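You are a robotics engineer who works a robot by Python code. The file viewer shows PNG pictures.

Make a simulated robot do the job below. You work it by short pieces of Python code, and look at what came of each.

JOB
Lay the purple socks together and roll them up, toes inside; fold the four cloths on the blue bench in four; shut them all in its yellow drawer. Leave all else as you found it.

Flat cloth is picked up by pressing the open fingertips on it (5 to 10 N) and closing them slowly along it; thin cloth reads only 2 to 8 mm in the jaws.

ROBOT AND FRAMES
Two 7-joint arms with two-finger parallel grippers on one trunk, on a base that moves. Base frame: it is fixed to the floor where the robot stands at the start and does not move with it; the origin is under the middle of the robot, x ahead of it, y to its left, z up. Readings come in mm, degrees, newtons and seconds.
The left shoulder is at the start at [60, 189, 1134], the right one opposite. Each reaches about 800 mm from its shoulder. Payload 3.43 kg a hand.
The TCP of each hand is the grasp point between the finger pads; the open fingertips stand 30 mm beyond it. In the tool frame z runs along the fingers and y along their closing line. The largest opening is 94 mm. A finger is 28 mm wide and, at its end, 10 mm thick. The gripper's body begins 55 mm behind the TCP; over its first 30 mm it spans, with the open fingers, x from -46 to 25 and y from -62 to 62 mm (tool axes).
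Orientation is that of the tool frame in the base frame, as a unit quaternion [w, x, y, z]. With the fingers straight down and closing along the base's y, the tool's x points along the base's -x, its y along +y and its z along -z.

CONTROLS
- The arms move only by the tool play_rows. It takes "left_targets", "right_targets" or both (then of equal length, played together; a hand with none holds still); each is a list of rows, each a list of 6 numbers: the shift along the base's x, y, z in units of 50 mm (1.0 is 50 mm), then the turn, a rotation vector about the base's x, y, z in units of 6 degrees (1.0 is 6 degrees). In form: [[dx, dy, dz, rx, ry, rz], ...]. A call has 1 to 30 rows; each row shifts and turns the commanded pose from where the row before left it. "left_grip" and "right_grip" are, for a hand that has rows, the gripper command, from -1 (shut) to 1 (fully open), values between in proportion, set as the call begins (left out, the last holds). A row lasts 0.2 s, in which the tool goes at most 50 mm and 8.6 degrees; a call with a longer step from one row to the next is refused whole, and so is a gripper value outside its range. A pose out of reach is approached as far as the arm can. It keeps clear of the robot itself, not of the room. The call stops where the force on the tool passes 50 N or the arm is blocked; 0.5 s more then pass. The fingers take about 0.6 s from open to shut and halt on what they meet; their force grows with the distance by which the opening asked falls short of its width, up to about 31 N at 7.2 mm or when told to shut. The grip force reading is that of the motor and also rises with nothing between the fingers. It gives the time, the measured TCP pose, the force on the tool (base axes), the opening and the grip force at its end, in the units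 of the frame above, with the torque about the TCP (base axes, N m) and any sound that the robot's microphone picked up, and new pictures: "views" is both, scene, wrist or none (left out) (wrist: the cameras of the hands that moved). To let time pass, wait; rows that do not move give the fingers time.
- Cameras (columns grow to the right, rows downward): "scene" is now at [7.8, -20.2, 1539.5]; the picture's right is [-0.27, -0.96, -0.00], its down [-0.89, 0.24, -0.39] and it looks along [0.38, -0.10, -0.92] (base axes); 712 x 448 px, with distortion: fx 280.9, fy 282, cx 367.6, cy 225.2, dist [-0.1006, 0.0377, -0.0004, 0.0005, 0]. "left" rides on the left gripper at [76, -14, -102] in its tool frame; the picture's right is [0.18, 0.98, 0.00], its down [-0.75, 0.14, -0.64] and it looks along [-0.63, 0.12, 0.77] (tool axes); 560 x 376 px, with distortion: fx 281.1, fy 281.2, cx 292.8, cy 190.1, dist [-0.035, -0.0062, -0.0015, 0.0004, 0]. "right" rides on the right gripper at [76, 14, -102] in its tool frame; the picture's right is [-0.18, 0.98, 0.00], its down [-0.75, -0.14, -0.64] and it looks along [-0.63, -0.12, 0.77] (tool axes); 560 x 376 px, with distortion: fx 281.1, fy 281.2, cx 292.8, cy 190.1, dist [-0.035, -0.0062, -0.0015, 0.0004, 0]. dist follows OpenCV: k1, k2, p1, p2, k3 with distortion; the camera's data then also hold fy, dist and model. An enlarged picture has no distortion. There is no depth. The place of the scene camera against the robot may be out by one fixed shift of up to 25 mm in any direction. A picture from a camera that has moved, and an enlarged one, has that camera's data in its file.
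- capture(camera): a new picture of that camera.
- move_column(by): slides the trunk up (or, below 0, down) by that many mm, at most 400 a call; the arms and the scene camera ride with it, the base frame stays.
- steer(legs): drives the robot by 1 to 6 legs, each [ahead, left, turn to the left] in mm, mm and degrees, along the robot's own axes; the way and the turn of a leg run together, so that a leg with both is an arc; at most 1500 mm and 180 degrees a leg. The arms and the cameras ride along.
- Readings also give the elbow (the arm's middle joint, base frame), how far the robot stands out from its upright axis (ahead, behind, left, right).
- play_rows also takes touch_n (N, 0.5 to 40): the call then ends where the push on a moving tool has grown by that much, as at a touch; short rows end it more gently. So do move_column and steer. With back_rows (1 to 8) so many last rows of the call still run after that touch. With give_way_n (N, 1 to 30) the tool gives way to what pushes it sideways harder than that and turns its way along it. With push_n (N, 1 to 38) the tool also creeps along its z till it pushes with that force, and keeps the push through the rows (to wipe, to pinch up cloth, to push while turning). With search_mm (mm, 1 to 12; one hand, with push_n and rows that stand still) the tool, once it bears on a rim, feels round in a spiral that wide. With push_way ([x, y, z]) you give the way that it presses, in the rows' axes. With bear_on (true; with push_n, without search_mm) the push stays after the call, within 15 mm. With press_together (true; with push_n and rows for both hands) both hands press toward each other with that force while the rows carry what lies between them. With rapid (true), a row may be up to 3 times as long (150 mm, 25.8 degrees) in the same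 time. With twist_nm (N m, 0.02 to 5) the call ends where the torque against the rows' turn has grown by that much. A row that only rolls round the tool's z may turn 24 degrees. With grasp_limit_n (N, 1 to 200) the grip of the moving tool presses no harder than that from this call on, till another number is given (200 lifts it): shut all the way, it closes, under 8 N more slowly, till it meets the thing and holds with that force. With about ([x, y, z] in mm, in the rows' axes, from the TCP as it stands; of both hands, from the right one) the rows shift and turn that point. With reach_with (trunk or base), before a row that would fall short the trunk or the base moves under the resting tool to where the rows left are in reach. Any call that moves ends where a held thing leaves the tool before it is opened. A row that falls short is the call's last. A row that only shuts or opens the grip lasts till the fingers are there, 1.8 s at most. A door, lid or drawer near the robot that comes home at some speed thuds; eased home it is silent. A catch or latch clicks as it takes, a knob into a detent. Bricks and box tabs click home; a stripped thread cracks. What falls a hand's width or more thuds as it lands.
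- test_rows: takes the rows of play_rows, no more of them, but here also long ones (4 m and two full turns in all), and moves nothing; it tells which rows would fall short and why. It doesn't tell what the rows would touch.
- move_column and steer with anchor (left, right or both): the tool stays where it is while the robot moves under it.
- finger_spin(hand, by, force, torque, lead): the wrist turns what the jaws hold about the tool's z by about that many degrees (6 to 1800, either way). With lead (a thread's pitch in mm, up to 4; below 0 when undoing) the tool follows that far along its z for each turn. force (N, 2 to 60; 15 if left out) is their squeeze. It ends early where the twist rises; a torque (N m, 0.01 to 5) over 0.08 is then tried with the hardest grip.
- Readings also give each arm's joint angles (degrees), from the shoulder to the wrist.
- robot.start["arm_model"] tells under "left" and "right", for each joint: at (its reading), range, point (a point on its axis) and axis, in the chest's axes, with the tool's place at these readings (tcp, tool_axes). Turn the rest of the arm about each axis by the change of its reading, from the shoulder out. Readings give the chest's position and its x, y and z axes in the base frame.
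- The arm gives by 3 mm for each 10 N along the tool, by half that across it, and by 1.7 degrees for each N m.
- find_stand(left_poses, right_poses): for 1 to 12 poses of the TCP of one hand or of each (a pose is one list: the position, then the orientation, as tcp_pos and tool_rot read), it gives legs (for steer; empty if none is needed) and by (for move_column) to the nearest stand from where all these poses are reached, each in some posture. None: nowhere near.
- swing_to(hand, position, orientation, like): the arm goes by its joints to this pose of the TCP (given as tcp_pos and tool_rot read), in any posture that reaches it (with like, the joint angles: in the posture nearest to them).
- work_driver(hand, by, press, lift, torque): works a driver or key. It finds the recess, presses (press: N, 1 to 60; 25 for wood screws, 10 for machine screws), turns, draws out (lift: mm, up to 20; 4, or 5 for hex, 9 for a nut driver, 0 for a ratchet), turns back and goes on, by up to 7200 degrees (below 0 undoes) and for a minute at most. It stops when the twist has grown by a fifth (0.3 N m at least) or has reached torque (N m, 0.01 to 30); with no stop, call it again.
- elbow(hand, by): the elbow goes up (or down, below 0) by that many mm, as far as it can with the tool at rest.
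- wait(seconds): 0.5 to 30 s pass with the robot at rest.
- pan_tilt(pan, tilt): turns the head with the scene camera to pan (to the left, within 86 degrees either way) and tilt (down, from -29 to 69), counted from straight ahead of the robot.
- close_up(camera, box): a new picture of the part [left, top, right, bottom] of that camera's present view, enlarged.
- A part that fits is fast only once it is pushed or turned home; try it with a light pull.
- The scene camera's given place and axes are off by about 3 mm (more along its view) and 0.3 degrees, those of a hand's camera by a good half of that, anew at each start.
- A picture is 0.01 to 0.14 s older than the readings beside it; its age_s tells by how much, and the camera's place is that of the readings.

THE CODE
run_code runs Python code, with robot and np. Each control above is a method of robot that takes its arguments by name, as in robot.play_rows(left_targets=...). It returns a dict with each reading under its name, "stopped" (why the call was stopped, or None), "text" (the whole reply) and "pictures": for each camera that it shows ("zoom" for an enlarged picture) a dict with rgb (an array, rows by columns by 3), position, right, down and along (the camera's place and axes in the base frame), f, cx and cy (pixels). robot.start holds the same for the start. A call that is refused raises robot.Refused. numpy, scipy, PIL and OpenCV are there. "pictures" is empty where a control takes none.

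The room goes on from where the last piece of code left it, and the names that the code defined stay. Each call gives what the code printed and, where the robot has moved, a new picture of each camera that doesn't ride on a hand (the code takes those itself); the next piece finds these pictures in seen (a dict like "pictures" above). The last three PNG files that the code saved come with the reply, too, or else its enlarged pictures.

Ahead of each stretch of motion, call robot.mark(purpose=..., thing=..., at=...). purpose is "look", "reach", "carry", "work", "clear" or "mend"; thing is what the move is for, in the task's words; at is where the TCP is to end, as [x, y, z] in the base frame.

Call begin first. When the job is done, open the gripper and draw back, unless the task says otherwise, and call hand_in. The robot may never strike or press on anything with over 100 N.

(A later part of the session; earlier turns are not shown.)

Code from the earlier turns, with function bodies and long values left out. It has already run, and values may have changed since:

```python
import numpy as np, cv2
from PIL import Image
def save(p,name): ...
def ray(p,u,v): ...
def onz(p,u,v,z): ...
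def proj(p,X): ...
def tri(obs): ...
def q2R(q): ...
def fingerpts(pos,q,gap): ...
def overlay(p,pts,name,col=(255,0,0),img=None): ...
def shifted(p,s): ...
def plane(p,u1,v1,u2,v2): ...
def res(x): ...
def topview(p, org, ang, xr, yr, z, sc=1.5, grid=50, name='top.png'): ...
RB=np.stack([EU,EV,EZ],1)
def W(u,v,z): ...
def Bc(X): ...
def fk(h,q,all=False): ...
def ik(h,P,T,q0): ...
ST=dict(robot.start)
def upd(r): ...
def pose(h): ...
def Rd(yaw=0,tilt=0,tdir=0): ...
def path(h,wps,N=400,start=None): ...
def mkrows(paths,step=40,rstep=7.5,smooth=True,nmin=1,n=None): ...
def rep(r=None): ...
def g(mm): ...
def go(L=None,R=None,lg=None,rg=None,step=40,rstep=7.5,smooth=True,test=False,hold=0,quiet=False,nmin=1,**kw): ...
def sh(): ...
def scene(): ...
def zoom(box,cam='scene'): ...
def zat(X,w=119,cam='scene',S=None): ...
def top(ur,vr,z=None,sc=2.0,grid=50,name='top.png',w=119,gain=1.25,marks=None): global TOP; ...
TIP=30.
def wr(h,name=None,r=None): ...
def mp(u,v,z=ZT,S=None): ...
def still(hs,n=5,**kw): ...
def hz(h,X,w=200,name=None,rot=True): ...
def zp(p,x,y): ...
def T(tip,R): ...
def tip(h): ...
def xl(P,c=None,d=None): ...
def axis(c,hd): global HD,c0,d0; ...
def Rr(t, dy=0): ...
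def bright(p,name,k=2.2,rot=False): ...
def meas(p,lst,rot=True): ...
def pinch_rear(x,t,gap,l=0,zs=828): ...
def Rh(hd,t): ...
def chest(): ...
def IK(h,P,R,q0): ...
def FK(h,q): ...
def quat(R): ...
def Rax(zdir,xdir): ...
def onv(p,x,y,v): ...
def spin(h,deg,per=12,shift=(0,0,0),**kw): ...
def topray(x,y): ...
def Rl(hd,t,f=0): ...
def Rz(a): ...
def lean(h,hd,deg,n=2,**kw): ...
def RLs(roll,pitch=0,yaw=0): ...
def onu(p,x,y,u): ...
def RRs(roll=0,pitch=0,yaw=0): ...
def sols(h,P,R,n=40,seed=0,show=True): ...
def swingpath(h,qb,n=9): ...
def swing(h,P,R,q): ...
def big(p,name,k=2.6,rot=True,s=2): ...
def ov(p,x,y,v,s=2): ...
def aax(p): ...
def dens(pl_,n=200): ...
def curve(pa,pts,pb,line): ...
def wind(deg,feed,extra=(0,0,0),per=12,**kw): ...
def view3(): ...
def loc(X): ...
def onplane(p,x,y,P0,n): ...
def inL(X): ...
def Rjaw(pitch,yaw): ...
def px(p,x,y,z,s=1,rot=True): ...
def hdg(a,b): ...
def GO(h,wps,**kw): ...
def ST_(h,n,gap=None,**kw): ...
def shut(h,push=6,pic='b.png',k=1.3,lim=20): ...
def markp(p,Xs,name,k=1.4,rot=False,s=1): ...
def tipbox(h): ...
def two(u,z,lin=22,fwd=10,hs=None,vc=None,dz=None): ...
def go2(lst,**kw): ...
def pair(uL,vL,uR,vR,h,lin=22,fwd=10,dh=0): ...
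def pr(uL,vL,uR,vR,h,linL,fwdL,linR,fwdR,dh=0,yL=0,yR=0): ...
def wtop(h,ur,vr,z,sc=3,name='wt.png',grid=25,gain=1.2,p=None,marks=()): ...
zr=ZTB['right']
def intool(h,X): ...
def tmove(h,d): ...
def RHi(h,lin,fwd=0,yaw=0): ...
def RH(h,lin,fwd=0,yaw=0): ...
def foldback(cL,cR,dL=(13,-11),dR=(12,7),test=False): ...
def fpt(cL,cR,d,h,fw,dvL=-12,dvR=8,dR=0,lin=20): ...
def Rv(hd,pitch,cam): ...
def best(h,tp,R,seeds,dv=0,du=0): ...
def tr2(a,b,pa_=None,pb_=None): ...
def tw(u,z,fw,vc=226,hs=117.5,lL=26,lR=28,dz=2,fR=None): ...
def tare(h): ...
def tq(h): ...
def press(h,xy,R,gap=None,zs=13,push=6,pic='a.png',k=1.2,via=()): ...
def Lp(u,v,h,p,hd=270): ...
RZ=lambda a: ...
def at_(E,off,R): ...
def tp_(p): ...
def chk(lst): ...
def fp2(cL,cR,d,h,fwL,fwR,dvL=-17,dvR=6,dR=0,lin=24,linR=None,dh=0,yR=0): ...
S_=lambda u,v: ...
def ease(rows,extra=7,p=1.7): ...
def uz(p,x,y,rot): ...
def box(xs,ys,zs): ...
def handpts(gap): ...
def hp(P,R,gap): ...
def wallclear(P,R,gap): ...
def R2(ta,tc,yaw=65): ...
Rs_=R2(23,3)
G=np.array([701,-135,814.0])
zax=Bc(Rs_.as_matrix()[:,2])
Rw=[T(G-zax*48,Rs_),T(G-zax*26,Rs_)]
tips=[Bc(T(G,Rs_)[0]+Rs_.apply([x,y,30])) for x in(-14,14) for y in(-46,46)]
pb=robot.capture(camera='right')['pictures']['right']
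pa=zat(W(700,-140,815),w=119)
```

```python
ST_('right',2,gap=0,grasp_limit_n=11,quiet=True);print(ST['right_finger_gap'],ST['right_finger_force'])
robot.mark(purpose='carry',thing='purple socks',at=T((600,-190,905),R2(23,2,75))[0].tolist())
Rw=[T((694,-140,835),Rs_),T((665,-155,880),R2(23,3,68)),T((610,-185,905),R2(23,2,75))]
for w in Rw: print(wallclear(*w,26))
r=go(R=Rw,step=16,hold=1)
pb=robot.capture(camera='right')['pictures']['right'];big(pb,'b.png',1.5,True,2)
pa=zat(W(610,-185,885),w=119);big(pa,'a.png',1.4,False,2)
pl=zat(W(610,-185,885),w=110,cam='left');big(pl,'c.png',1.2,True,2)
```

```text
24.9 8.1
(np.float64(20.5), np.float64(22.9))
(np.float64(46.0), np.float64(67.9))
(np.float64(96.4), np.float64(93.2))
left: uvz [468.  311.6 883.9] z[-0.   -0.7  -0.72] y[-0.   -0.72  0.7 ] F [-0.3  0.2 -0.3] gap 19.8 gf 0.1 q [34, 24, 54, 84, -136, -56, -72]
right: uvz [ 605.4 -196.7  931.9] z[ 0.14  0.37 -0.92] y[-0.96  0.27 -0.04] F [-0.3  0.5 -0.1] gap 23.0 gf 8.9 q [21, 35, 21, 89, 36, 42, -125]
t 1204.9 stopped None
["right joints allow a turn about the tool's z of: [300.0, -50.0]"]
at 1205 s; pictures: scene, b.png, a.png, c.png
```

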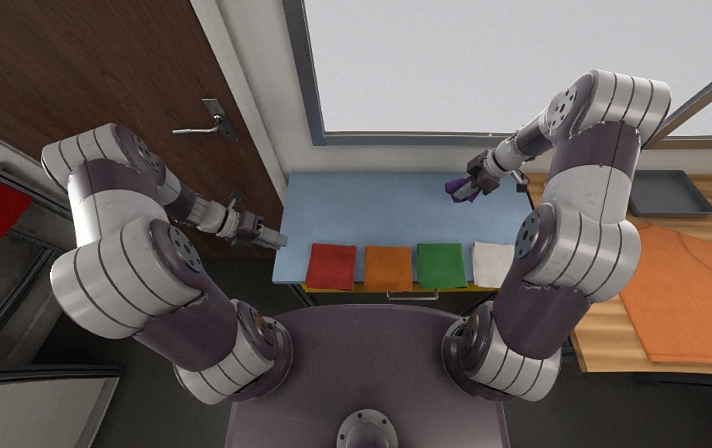

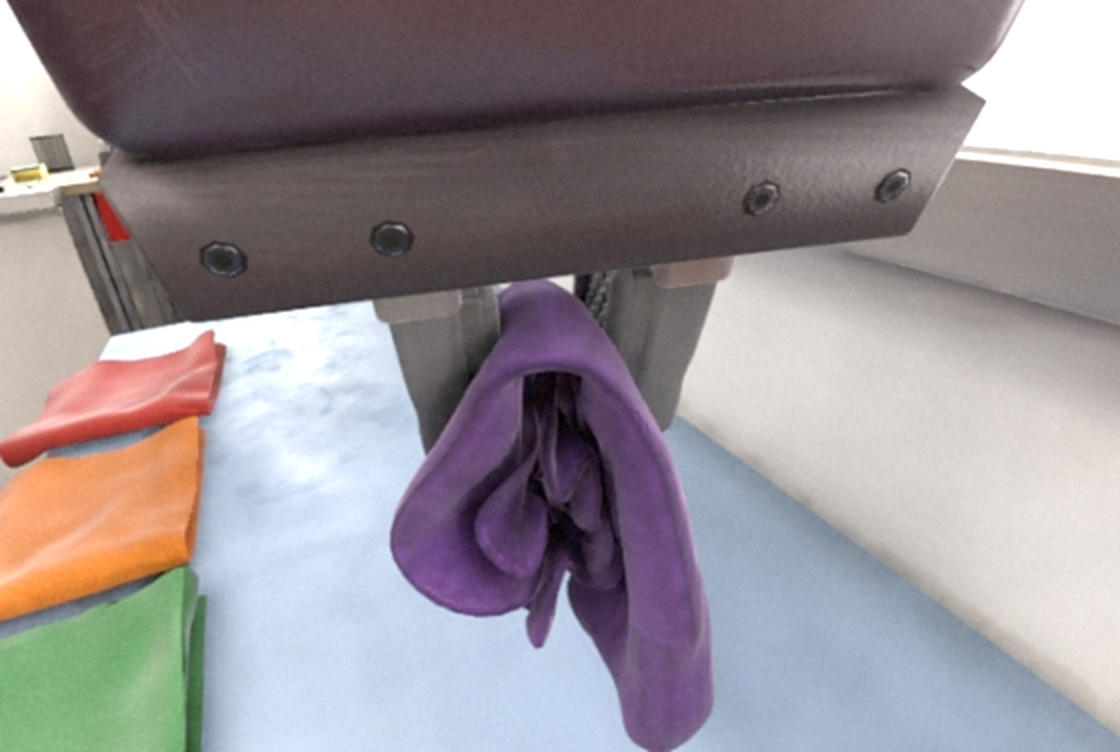

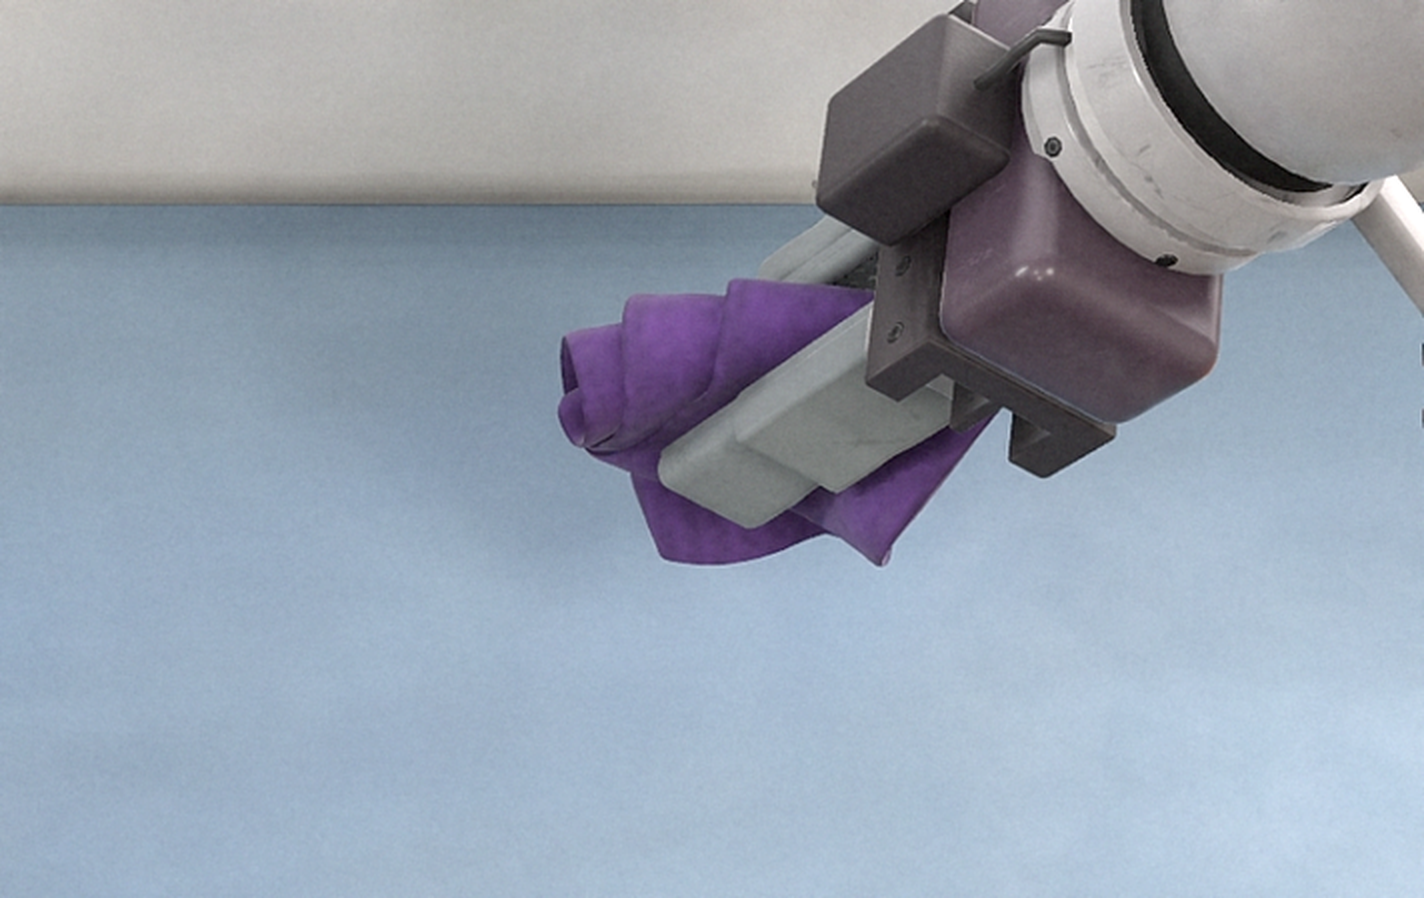

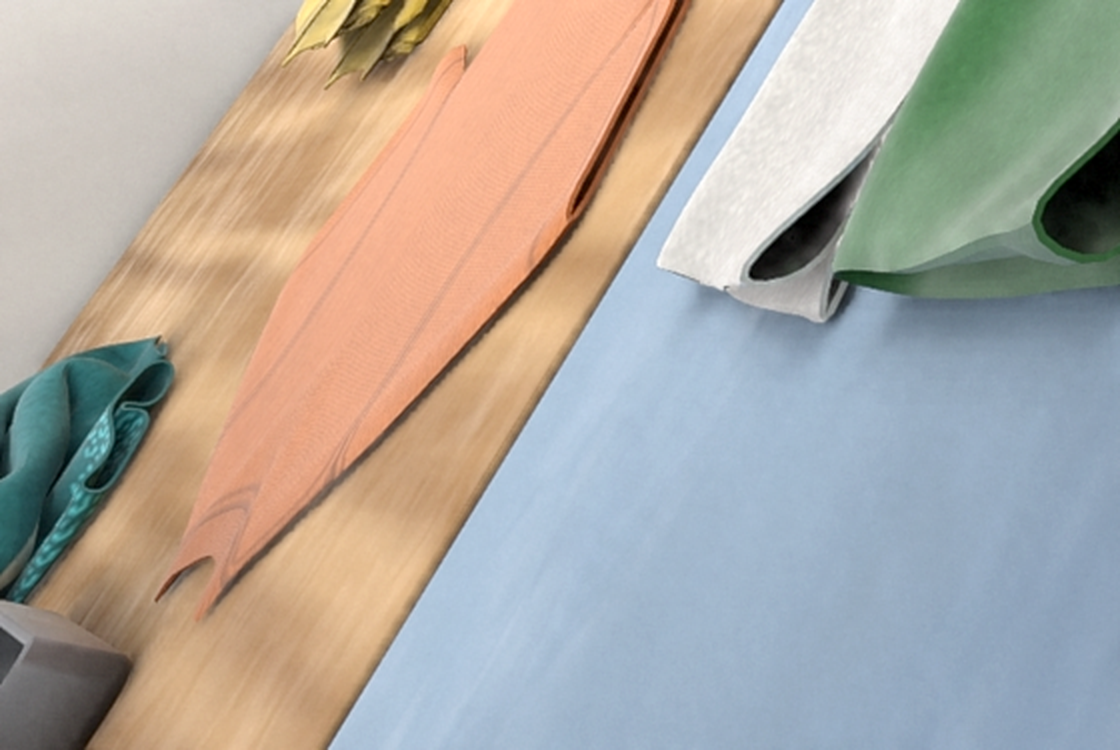

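```python
robot.mark(purpose='carry',thing='purple socks (backing off to make room for the yellow drawer)',at=(pose('right')[0]+W(-290,-110,0)).tolist())
r=upd(robot.steer(legs=[[-290,-110,0]]));rep(r)
x,y,hd=ST['robot x, y, heading'];print(Bc([x,y,0]).round(1),hd)
top((250,620),(-420,300),z=797,sc=2,name='a.png')
pa=zat(W(370,-62,720),w=119);big(pa,'b.png',1.3,False,2)
```

```text
left: uvz [172.3 199.3 885.4] z[ 0.   -0.69 -0.72] y[-0.01 -0.72  0.69] F [-0.9  0.2 -0.3] gap 19.8 gf 0.0 q [34, 24, 54, 84, -136, -56, -72]
right: uvz [ 309.9 -308.5  933.1] z[ 0.14  0.37 -0.92] y[-0.96  0.27 -0.04] F [-0.9  0.5  0.4] gap 23.0 gf 8.6 q [21, 35, 21, 89, 36, 42, -125]
t 1207.3 stopped None
[-172.9  -40.9    0. ] -20.5
at 1208 s; pictures: scene, a.png, b.png
```

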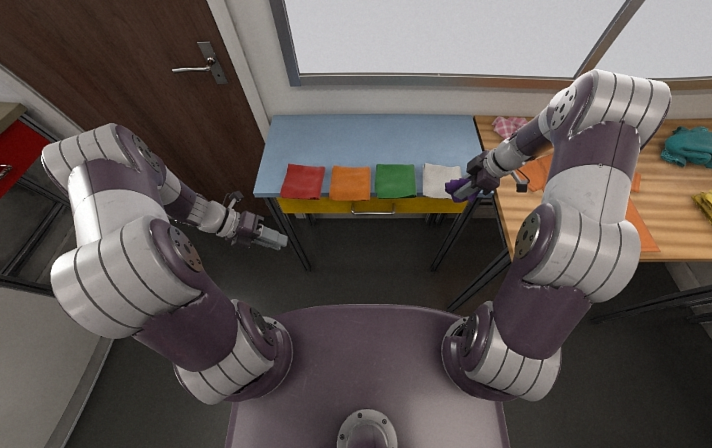

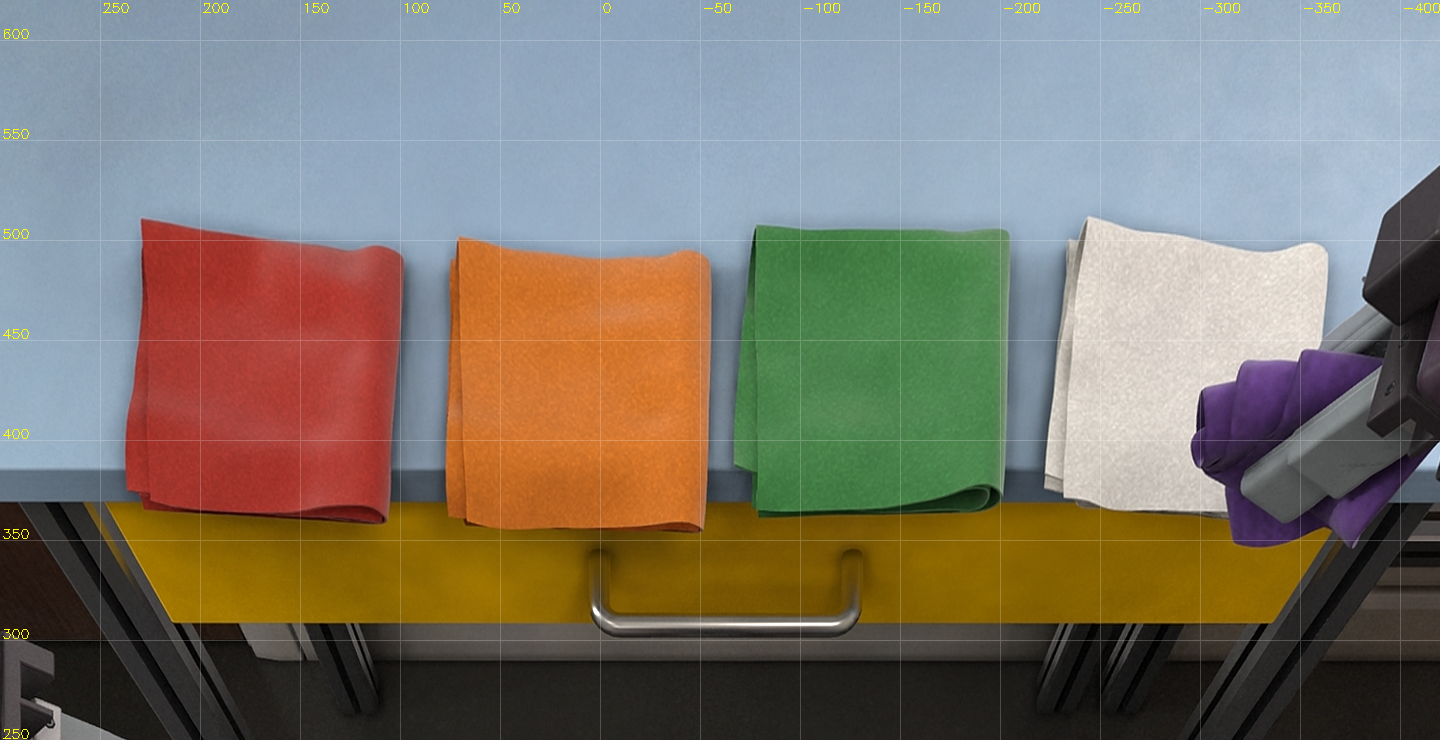

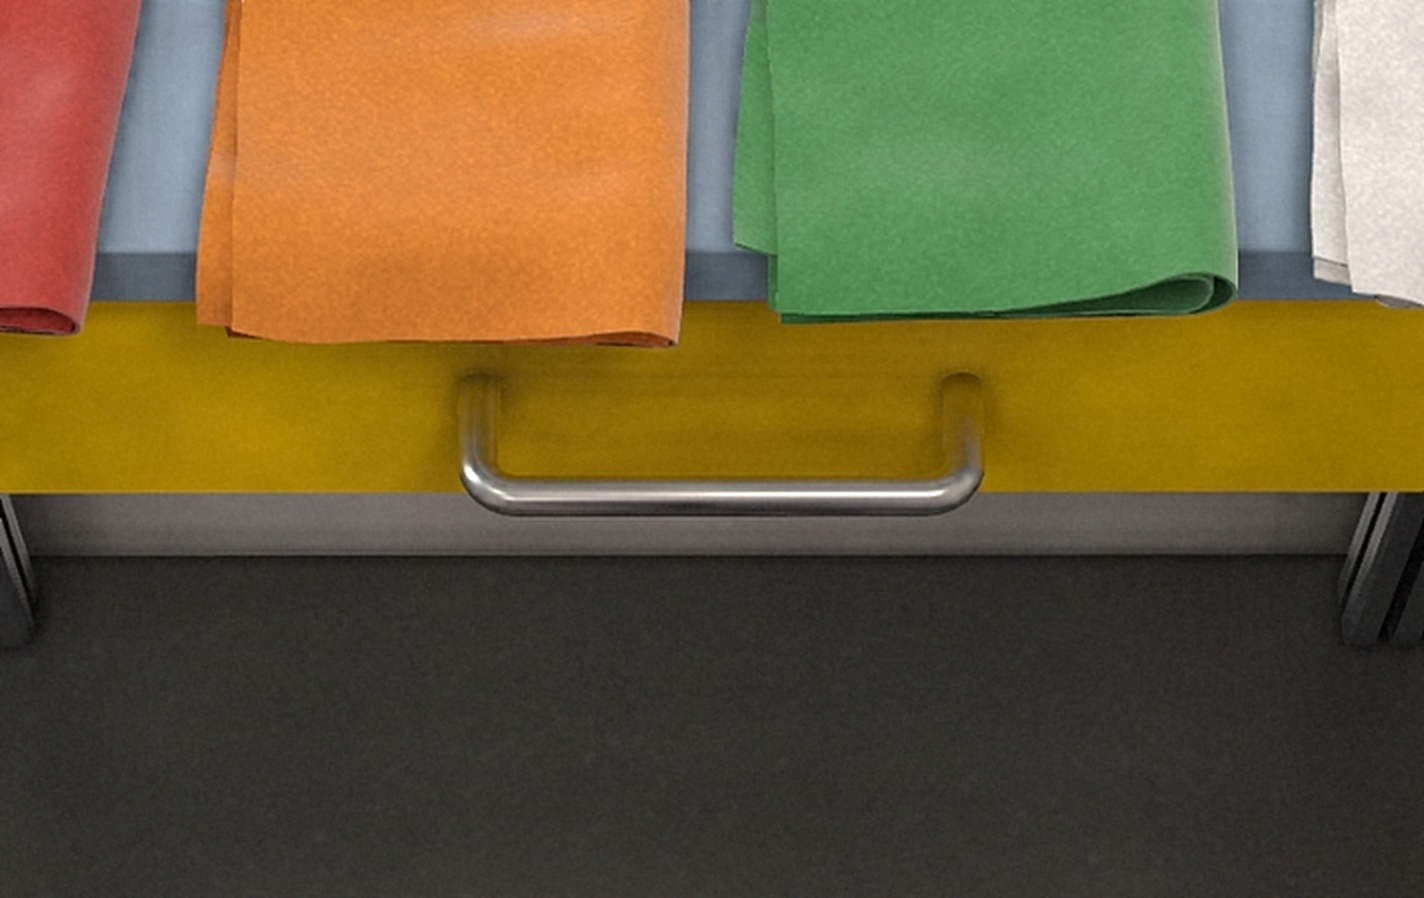

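```python
import inspect
S=scene(); big(S,'s.png',2) if False else Image.fromarray(S['rgb']).resize((1424,896),Image.LANCZOS).save('s.png')
pz=zat(W(360,-62,718),w=130)
Image.fromarray(pz['rgb']).save('z.png'); print(pz['rgb'].shape, Bc(np.array(pz['position'])))
print(TIP); rep()
```

```text
(449, 712, 3) [-150.41459764  -43.88188895 1523.7       ]
30.0
left: uvz [172.3 199.3 885.4] z[ 0.   -0.69 -0.72] y[-0.01 -0.72  0.69] F [-0.9  0.2 -0.3] gap 19.8 gf 0.0 q [34, 24, 54, 84, -136, -56, -72]
right: uvz [ 309.9 -308.5  933.1] z[ 0.14  0.37 -0.92] y[-0.96  0.27 -0.04] F [-0.9  0.5  0.4] gap 23.0 gf 8.6 q [21, 35, 21, 89, 36, 42, -125]
t 1207.3 stopped None
at 1208 s; pictures: s.png, z.png
```

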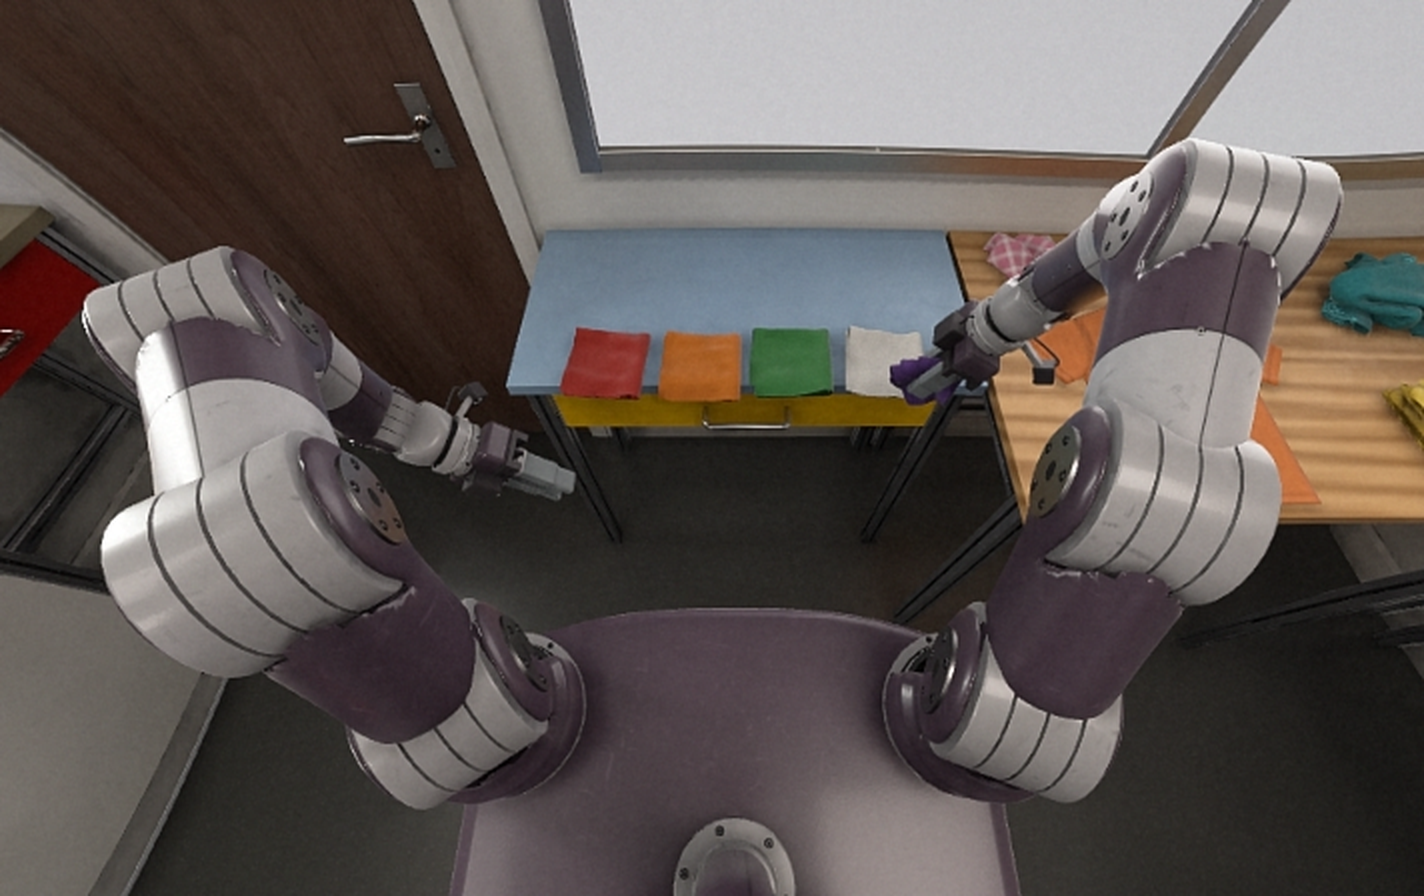

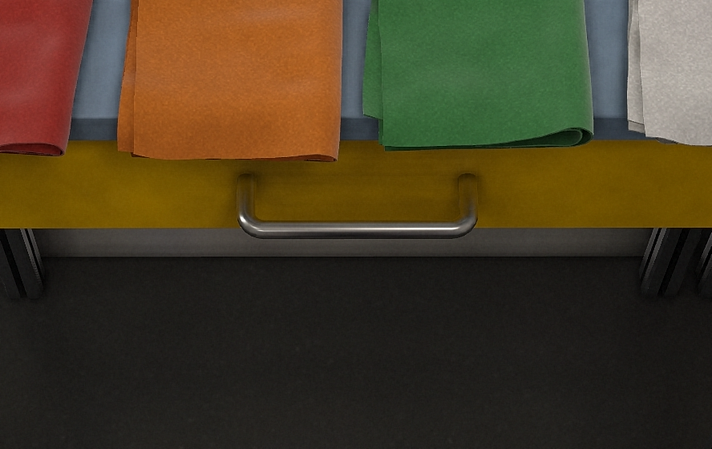

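```python
for u in (390,398,406):
    print(u,onu(pz,245,180,u),onu(pz,468,180,u),'bottom',onu(pz,150,228,u))
for z in (705,718,730): print(z,Bc(onz(pz,357,229,z)).round(1))
pl=robot.capture(camera='left')['pictures']['left']; Image.fromarray(pl['rgb']).resize((1120,752),Image.LANCZOS).save('l.png')
print(proj(pl,W(360,-62,718)))
```

```text
390 [390.   6. 724.] [ 390. -135.  724.] bottom [390.  71. 668.]
398 [398.   7. 713.] [ 398. -136.  712.] bottom [398.  73. 655.]
406 [406.   7. 701.] [ 406. -137.  700.] bottom [406.  75. 643.]
705 [365.6 -64.8 705. ]
718 [357.4 -64.4 718. ]
730 [349.8 -64.1 730. ]
[[ 402.04280595 -150.47140231]]
at 1208 s; pictures: l.png
```

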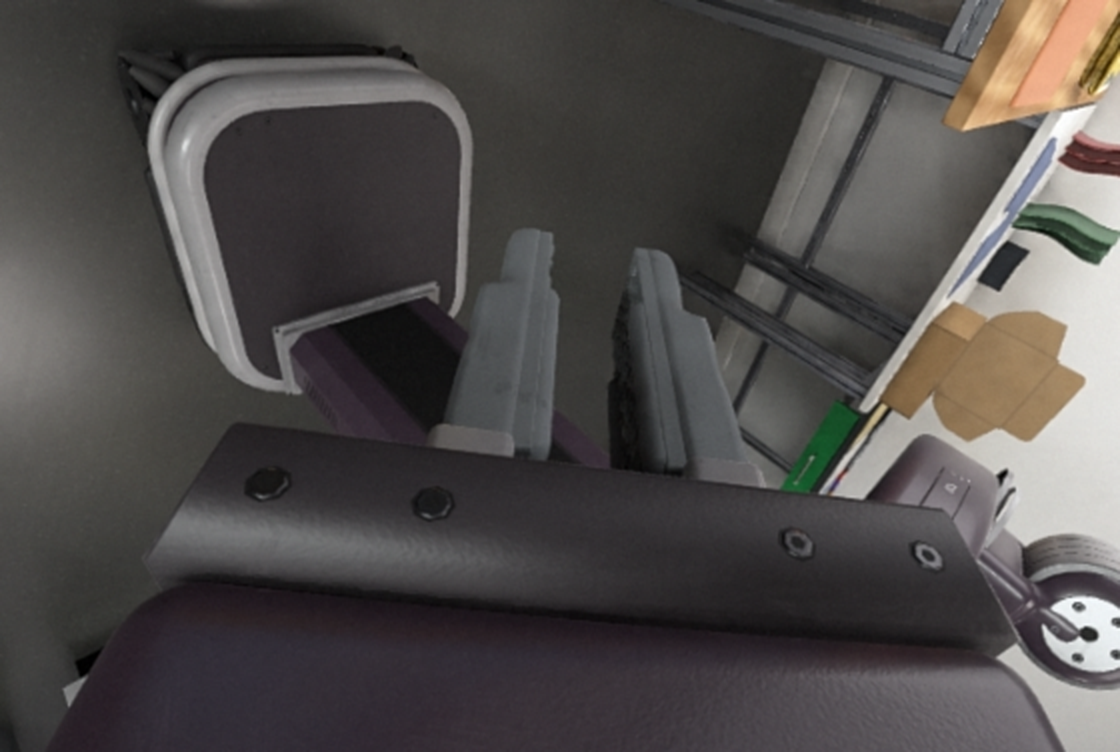

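```python
Rg=Rv(0,30,1); zg=RB.T@Rg.as_matrix()[:,2]
bar=np.array([361,-45,712.])
pre=bar+zg*(14-55)
wp=[T((235,70,800),Rv(320,40,1)),T(pre-zg*25,Rg),T(pre,Rg)]
r=go(L=wp,test=True)
q=np.array(ST['left_joint angles'],float)
for p in wp+[T(bar+zg*14,Rg)]:
    q,e=IK('left',p[0],p[1],q);print(q.round(0),round(e,1))
for u,pt in((300,30),(240,35),(200,40),(160,50),(120,62),(80,72),(60,75)):
    R_=Rv(0,pt,1);z_=RB.T@R_.as_matrix()[:,2]
    p=T(np.array([u,-45,712])+z_*14,R_);q,e=IK('left',p[0],p[1],q);print(u,pt,q.round(0),round(e,1))
```

```text
13 every row is in reach
[ 10.  18.  81.  84. -47. -52. -94.] 0.0
[-42.  51.  65.  63.  42. -59. -91.] 0.0
[-39.  56.  62.  59.  41. -57. -93.] 0.0
[-34.  67.  54.  49.  38. -52. -97.] 0.0
300 30 [-41.  62.  61.  55.  42. -59. -91.] 0.0
240 35 [-48.  55.  66.  63.  46. -58. -86.] 0.0
200 40 [-53.  51.  69.  69.  48. -55. -82.] 0.0
160 50 [-55.  44.  69.  76.  48. -45. -80.] 0.0
120 62 [-56.  38.  69.  81.  45. -33. -77.] 0.0
80 72 [-57.  33.  70.  84.  41. -23. -74.] 0.0
60 75 [-59.  31.  72.  84.  40. -20. -70.] 0.0
at 1208 s; pictures: scene
```

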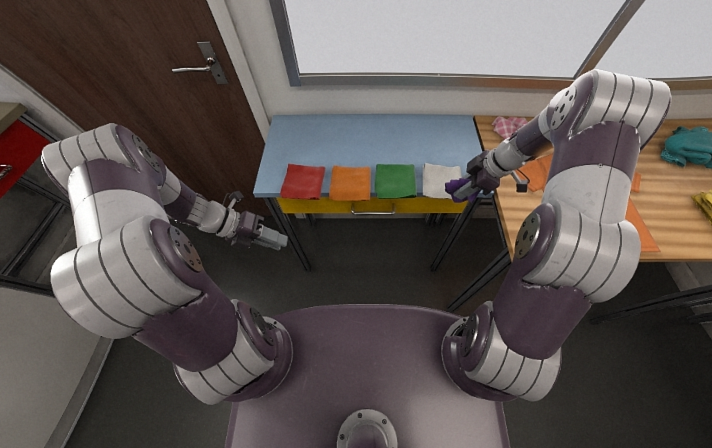

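```python
robot.mark(purpose='reach',thing='yellow drawer handle',at=T(bar+zg*14,Rg)[0].tolist())
r=go(L=wp,lg=40,step=32,rstep=6.5)
pl=robot.capture(camera='left')['pictures']['left']; Image.fromarray(pl['rgb']).resize((1120,752),Image.LANCZOS).save('l.png')
print(tip('left'),proj(pl,W(361,-62,712))*2)
pz=zat(W(360,-62,718),w=130)
Image.fromarray(pz['rgb']).save('z.png')
```

```text
left: uvz [302.8 -43.7 746.5] z[ 0.87 -0.   -0.5 ] y[0.5  0.   0.87] F [-0.8  0.1  0. ] gap 39.7 gf 0.0 q [-39, 52, 69, 54, 41, -56, -94]
right: uvz [ 313.7 -307.7  931.4] z[ 0.13  0.37 -0.92] y[-0.96  0.27 -0.03] F [-0.3  0.4  0. ] gap 23.0 gf 9.2 q [21, 35, 20, 90, 36, 42, -125]
t 1211.5 stopped None
["left joints allow a turn about the tool's z of: [80.0, -270.0]"]
[328.7484269  -43.8286007  731.46055321] [[579.22984298 272.8707026 ]]
at 1212 s; pictures: scene, l.png, z.png
```

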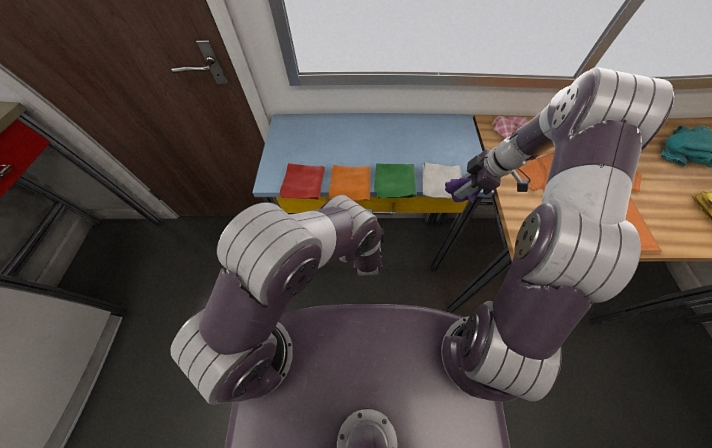

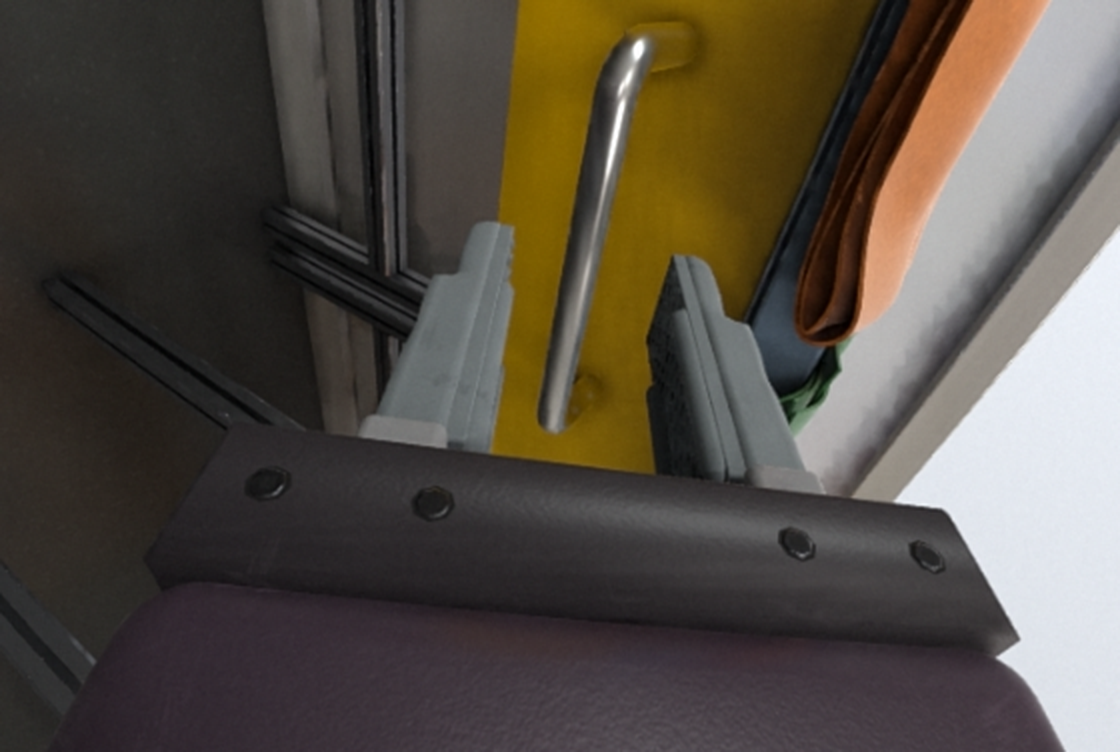

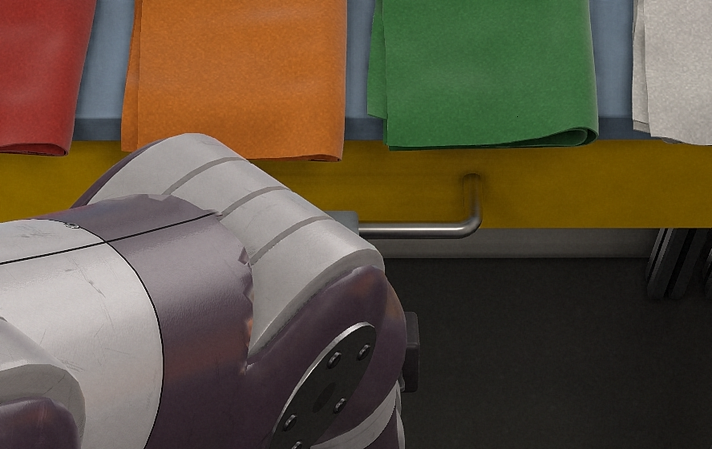

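```python
for X in [(361,7,712),(361,-136,712),(398,7,712),(398,-136,712),(355,7,715),(355,-136,715),(367,7,709),(367,-136,709)]:
    print(X,(proj(pl,W(*X))*2).round())
print(Bc(tri([(pz,474,178),(pl,585/2,392/2)])[0]))
```

```text
(361, 7, 712) [[626.  48.]]
(361, -136, 712) [[548. 424.]]
(398, 7, 712) [[677.  42.]]
(398, -136, 712) [[591. 382.]]
(355, 7, 715) [[625.  53.]]
(355, -136, 715) [[546. 436.]]
(367, 7, 709) [[626.  44.]]
(367, -136, 709) [[550. 414.]]
[ 396.48694638 -138.59924731  712.9       ]
at 1212 s; pictures: none, as the robot has not moved
```

```python
r=go(L=[T(bar+zg*17+np.array([0,-3,0]),Rg)],lg=32,step=14,quiet=True)
r=ST_('left',5,gap=0,grasp_limit_n=30); rep(r)
pl=robot.capture(camera='left')['pictures']['left']; Image.fromarray(pl['rgb']).resize((1120,752),Image.LANCZOS).save('l.png')
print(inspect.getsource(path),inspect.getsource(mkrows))
```

```text
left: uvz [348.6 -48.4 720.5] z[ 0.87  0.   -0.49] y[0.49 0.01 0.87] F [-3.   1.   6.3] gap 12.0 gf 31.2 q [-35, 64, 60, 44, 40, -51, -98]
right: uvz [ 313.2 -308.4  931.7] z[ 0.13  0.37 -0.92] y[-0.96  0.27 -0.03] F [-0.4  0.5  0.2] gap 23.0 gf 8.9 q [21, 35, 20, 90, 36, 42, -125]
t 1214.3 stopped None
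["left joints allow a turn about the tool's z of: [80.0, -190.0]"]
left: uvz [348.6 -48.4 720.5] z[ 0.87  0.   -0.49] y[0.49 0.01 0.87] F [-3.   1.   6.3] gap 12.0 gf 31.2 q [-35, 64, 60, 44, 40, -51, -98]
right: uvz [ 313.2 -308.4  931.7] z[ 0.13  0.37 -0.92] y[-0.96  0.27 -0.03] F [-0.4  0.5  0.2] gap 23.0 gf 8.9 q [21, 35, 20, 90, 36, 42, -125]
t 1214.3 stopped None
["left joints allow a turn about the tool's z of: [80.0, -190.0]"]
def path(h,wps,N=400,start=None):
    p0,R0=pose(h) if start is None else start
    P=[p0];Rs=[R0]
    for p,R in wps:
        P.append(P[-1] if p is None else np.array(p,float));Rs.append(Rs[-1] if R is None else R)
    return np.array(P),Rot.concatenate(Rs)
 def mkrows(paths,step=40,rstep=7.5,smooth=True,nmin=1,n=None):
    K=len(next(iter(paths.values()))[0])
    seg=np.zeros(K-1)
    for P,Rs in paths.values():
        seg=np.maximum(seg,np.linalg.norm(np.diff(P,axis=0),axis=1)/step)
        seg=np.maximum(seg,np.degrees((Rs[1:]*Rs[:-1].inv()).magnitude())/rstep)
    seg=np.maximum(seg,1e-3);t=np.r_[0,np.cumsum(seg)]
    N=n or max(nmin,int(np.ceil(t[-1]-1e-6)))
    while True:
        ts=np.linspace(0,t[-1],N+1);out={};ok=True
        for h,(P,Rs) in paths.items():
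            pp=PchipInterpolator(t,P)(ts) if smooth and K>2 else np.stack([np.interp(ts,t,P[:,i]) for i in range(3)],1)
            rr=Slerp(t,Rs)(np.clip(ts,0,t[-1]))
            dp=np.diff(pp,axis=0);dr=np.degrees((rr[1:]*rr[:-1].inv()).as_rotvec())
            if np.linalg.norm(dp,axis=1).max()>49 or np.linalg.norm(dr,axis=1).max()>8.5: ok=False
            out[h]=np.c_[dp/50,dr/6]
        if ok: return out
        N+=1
at 1214 s; pictures: scene, l.png
```

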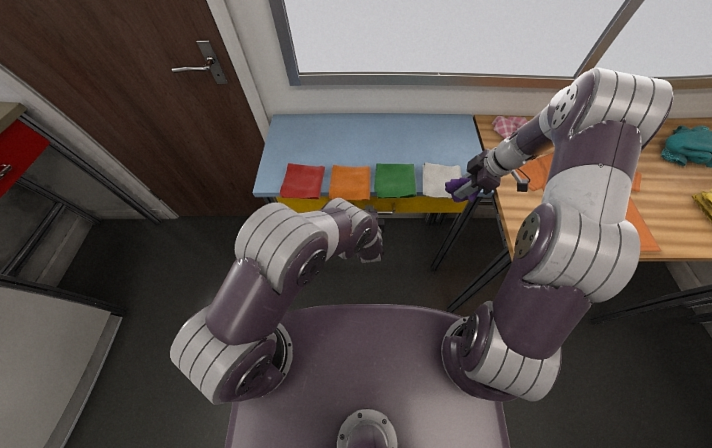

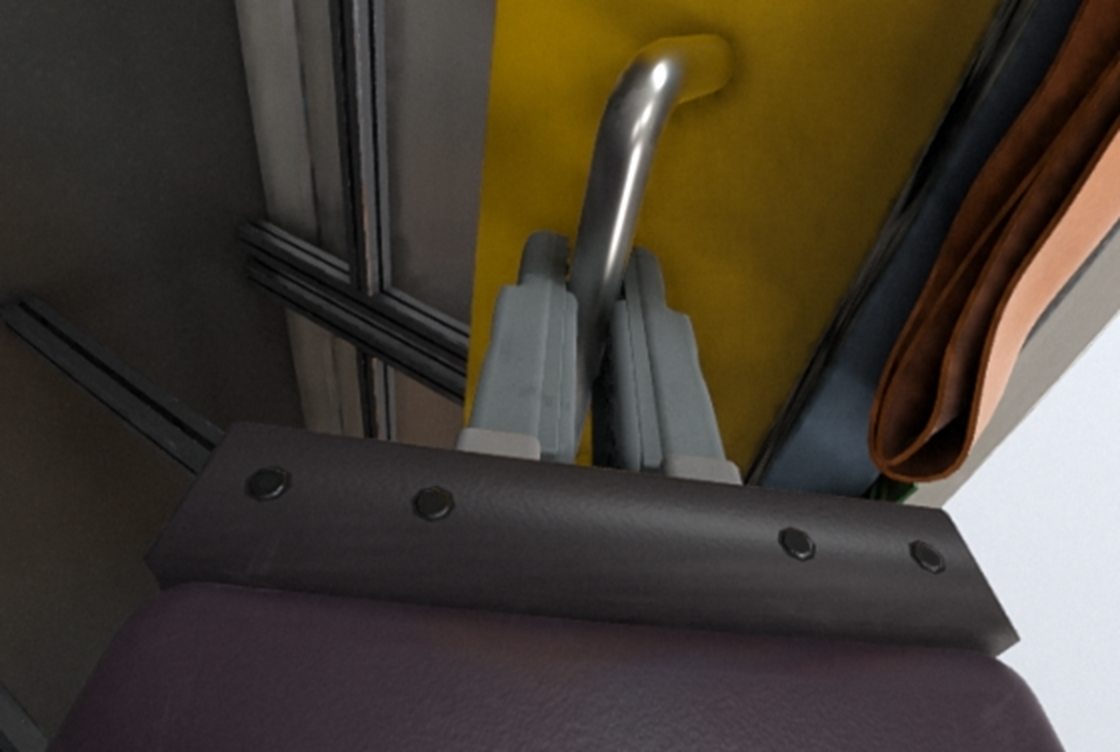

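```python
robot.mark(purpose='work',thing='yellow drawer',at=W(190,-48,720).tolist())
eu=RB@np.array([1.,0,0])
st=[2,4,6,9,12,15,16,16,16,16,16,14,10]
rows=[np.r_[-eu*s/50,0,0,0].tolist() for s in st];print(sum(st))
t=robot.test_rows(left_targets=rows);print(t['text'])
if 'every row' in t['text']:
    r=upd(robot.play_rows(left_targets=rows,give_way_n=6));rep(r)
pl=robot.capture(camera='left')['pictures']['left']; Image.fromarray(pl['rgb']).resize((1120,752),Image.LANCZOS).save('l.png')
pz=zat(W(300,-62,718),w=300)
Image.fromarray(pz['rgb']).resize((1424,898),Image.LANCZOS).save('z.png')
```

```text
152
every row is in reach
left: uvz [197.7 -47.  721.5] z[ 0.86  0.   -0.51] y[0.51 0.   0.86] F [0.8 1.4 2.4] gap 11.8 gf 30.8 q [-56, 54, 74, 59, 53, -64, -84]
right: uvz [ 313.4 -308.4  931.7] z[ 0.13  0.37 -0.92] y[-0.96  0.27 -0.03] F [-0.1  0.5  0. ] gap 23.0 gf 8.7 q [21, 35, 20, 90, 36, 42, -125]
t 1217.3 stopped None
["left joints allow a turn about the tool's z of: [90.0, -20.0]"]
at 1217 s; pictures: scene, l.png, z.png
```

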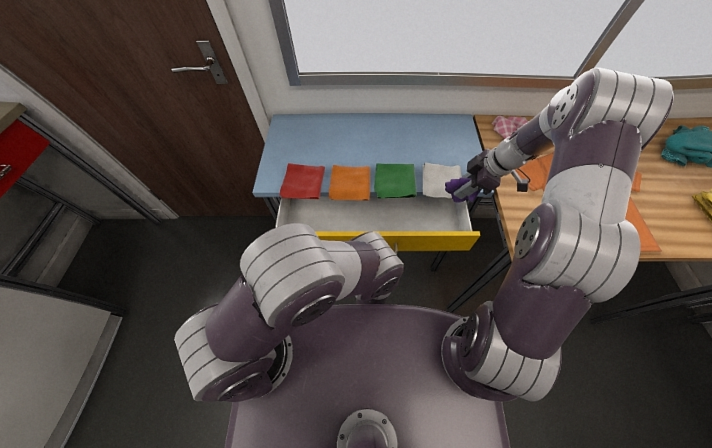

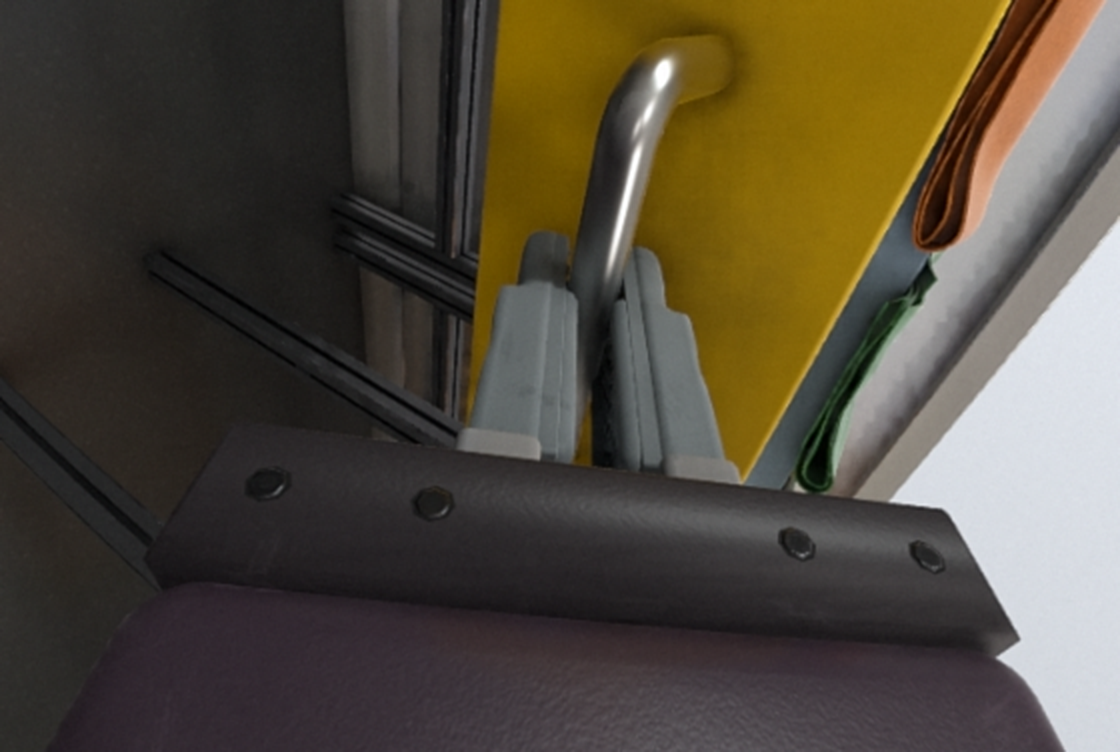

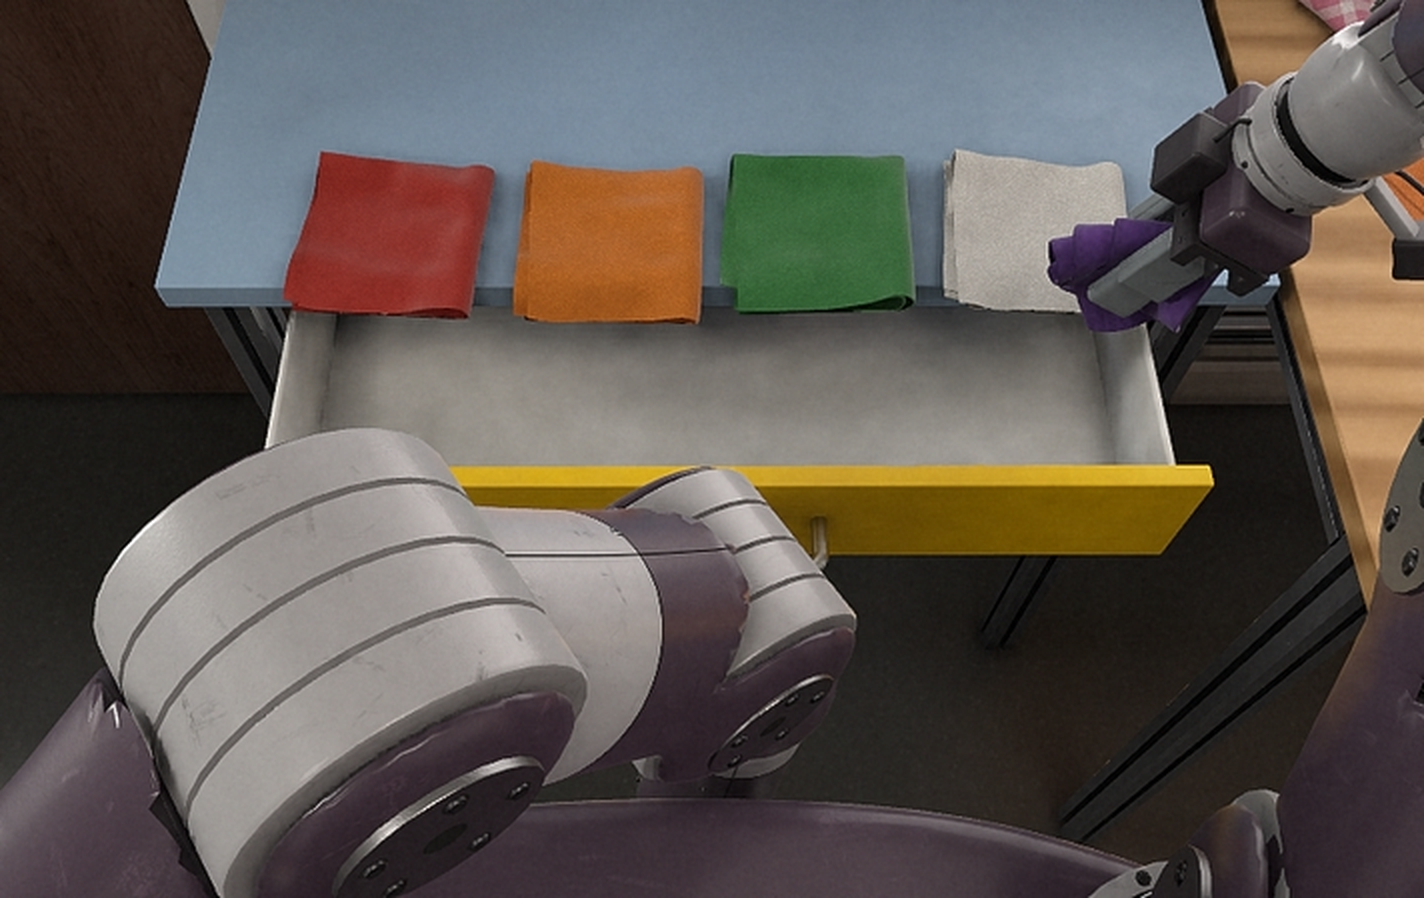

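```python
P0,R0_=pose('left'); b0=Bc(P0+R0_.as_matrix()[:,2]*13); print(b0)
def HB(u,pt,v=None,z=None,d=17):
    R_=Rv(0,pt,1);z_=RB.T@R_.as_matrix()[:,2]
    return T(np.array([u,b0[1] if v is None else v,b0[2] if z is None else z])+z_*d,R_)
wp=[HB(u,pt,z=715) for u,pt in((180,39),(140,51),(100,62),(55,72))]
t=go(L=wp,test=True,step=8,rstep=2.5,smooth=False)
robot.mark(purpose='work',thing='yellow drawer',at=wp[-1][0].tolist())
if 'every row' in t['text']:
    r=go(L=wp,step=8,rstep=2.5,smooth=False,touch_n=12)
pl=robot.capture(camera='left')['pictures']['left']; Image.fromarray(pl['rgb']).resize((1120,752),Image.LANCZOS).save('l.png')
pz=zat(W(300,-62,718),w=300)
Image.fromarray(pz['rgb']).resize((1424,898),Image.LANCZOS).save('z.png')
```

```text
[208.87632569 -46.93417909 714.92670999]
19 left hand would fall short: row 7, 8, 9, 10, 11, 12, 13, 14, 15, 16, 17, 18, 19 (row 7: the arm would meet the robot's body; short by 6.0 mm and 2.0 degrees; the last pose is in reach with the trunk moved by -300.0 mm; with reach_with the robot looks for a place from which the rows are in reach)
at 1217 s; pictures: scene, l.png, z.png
```

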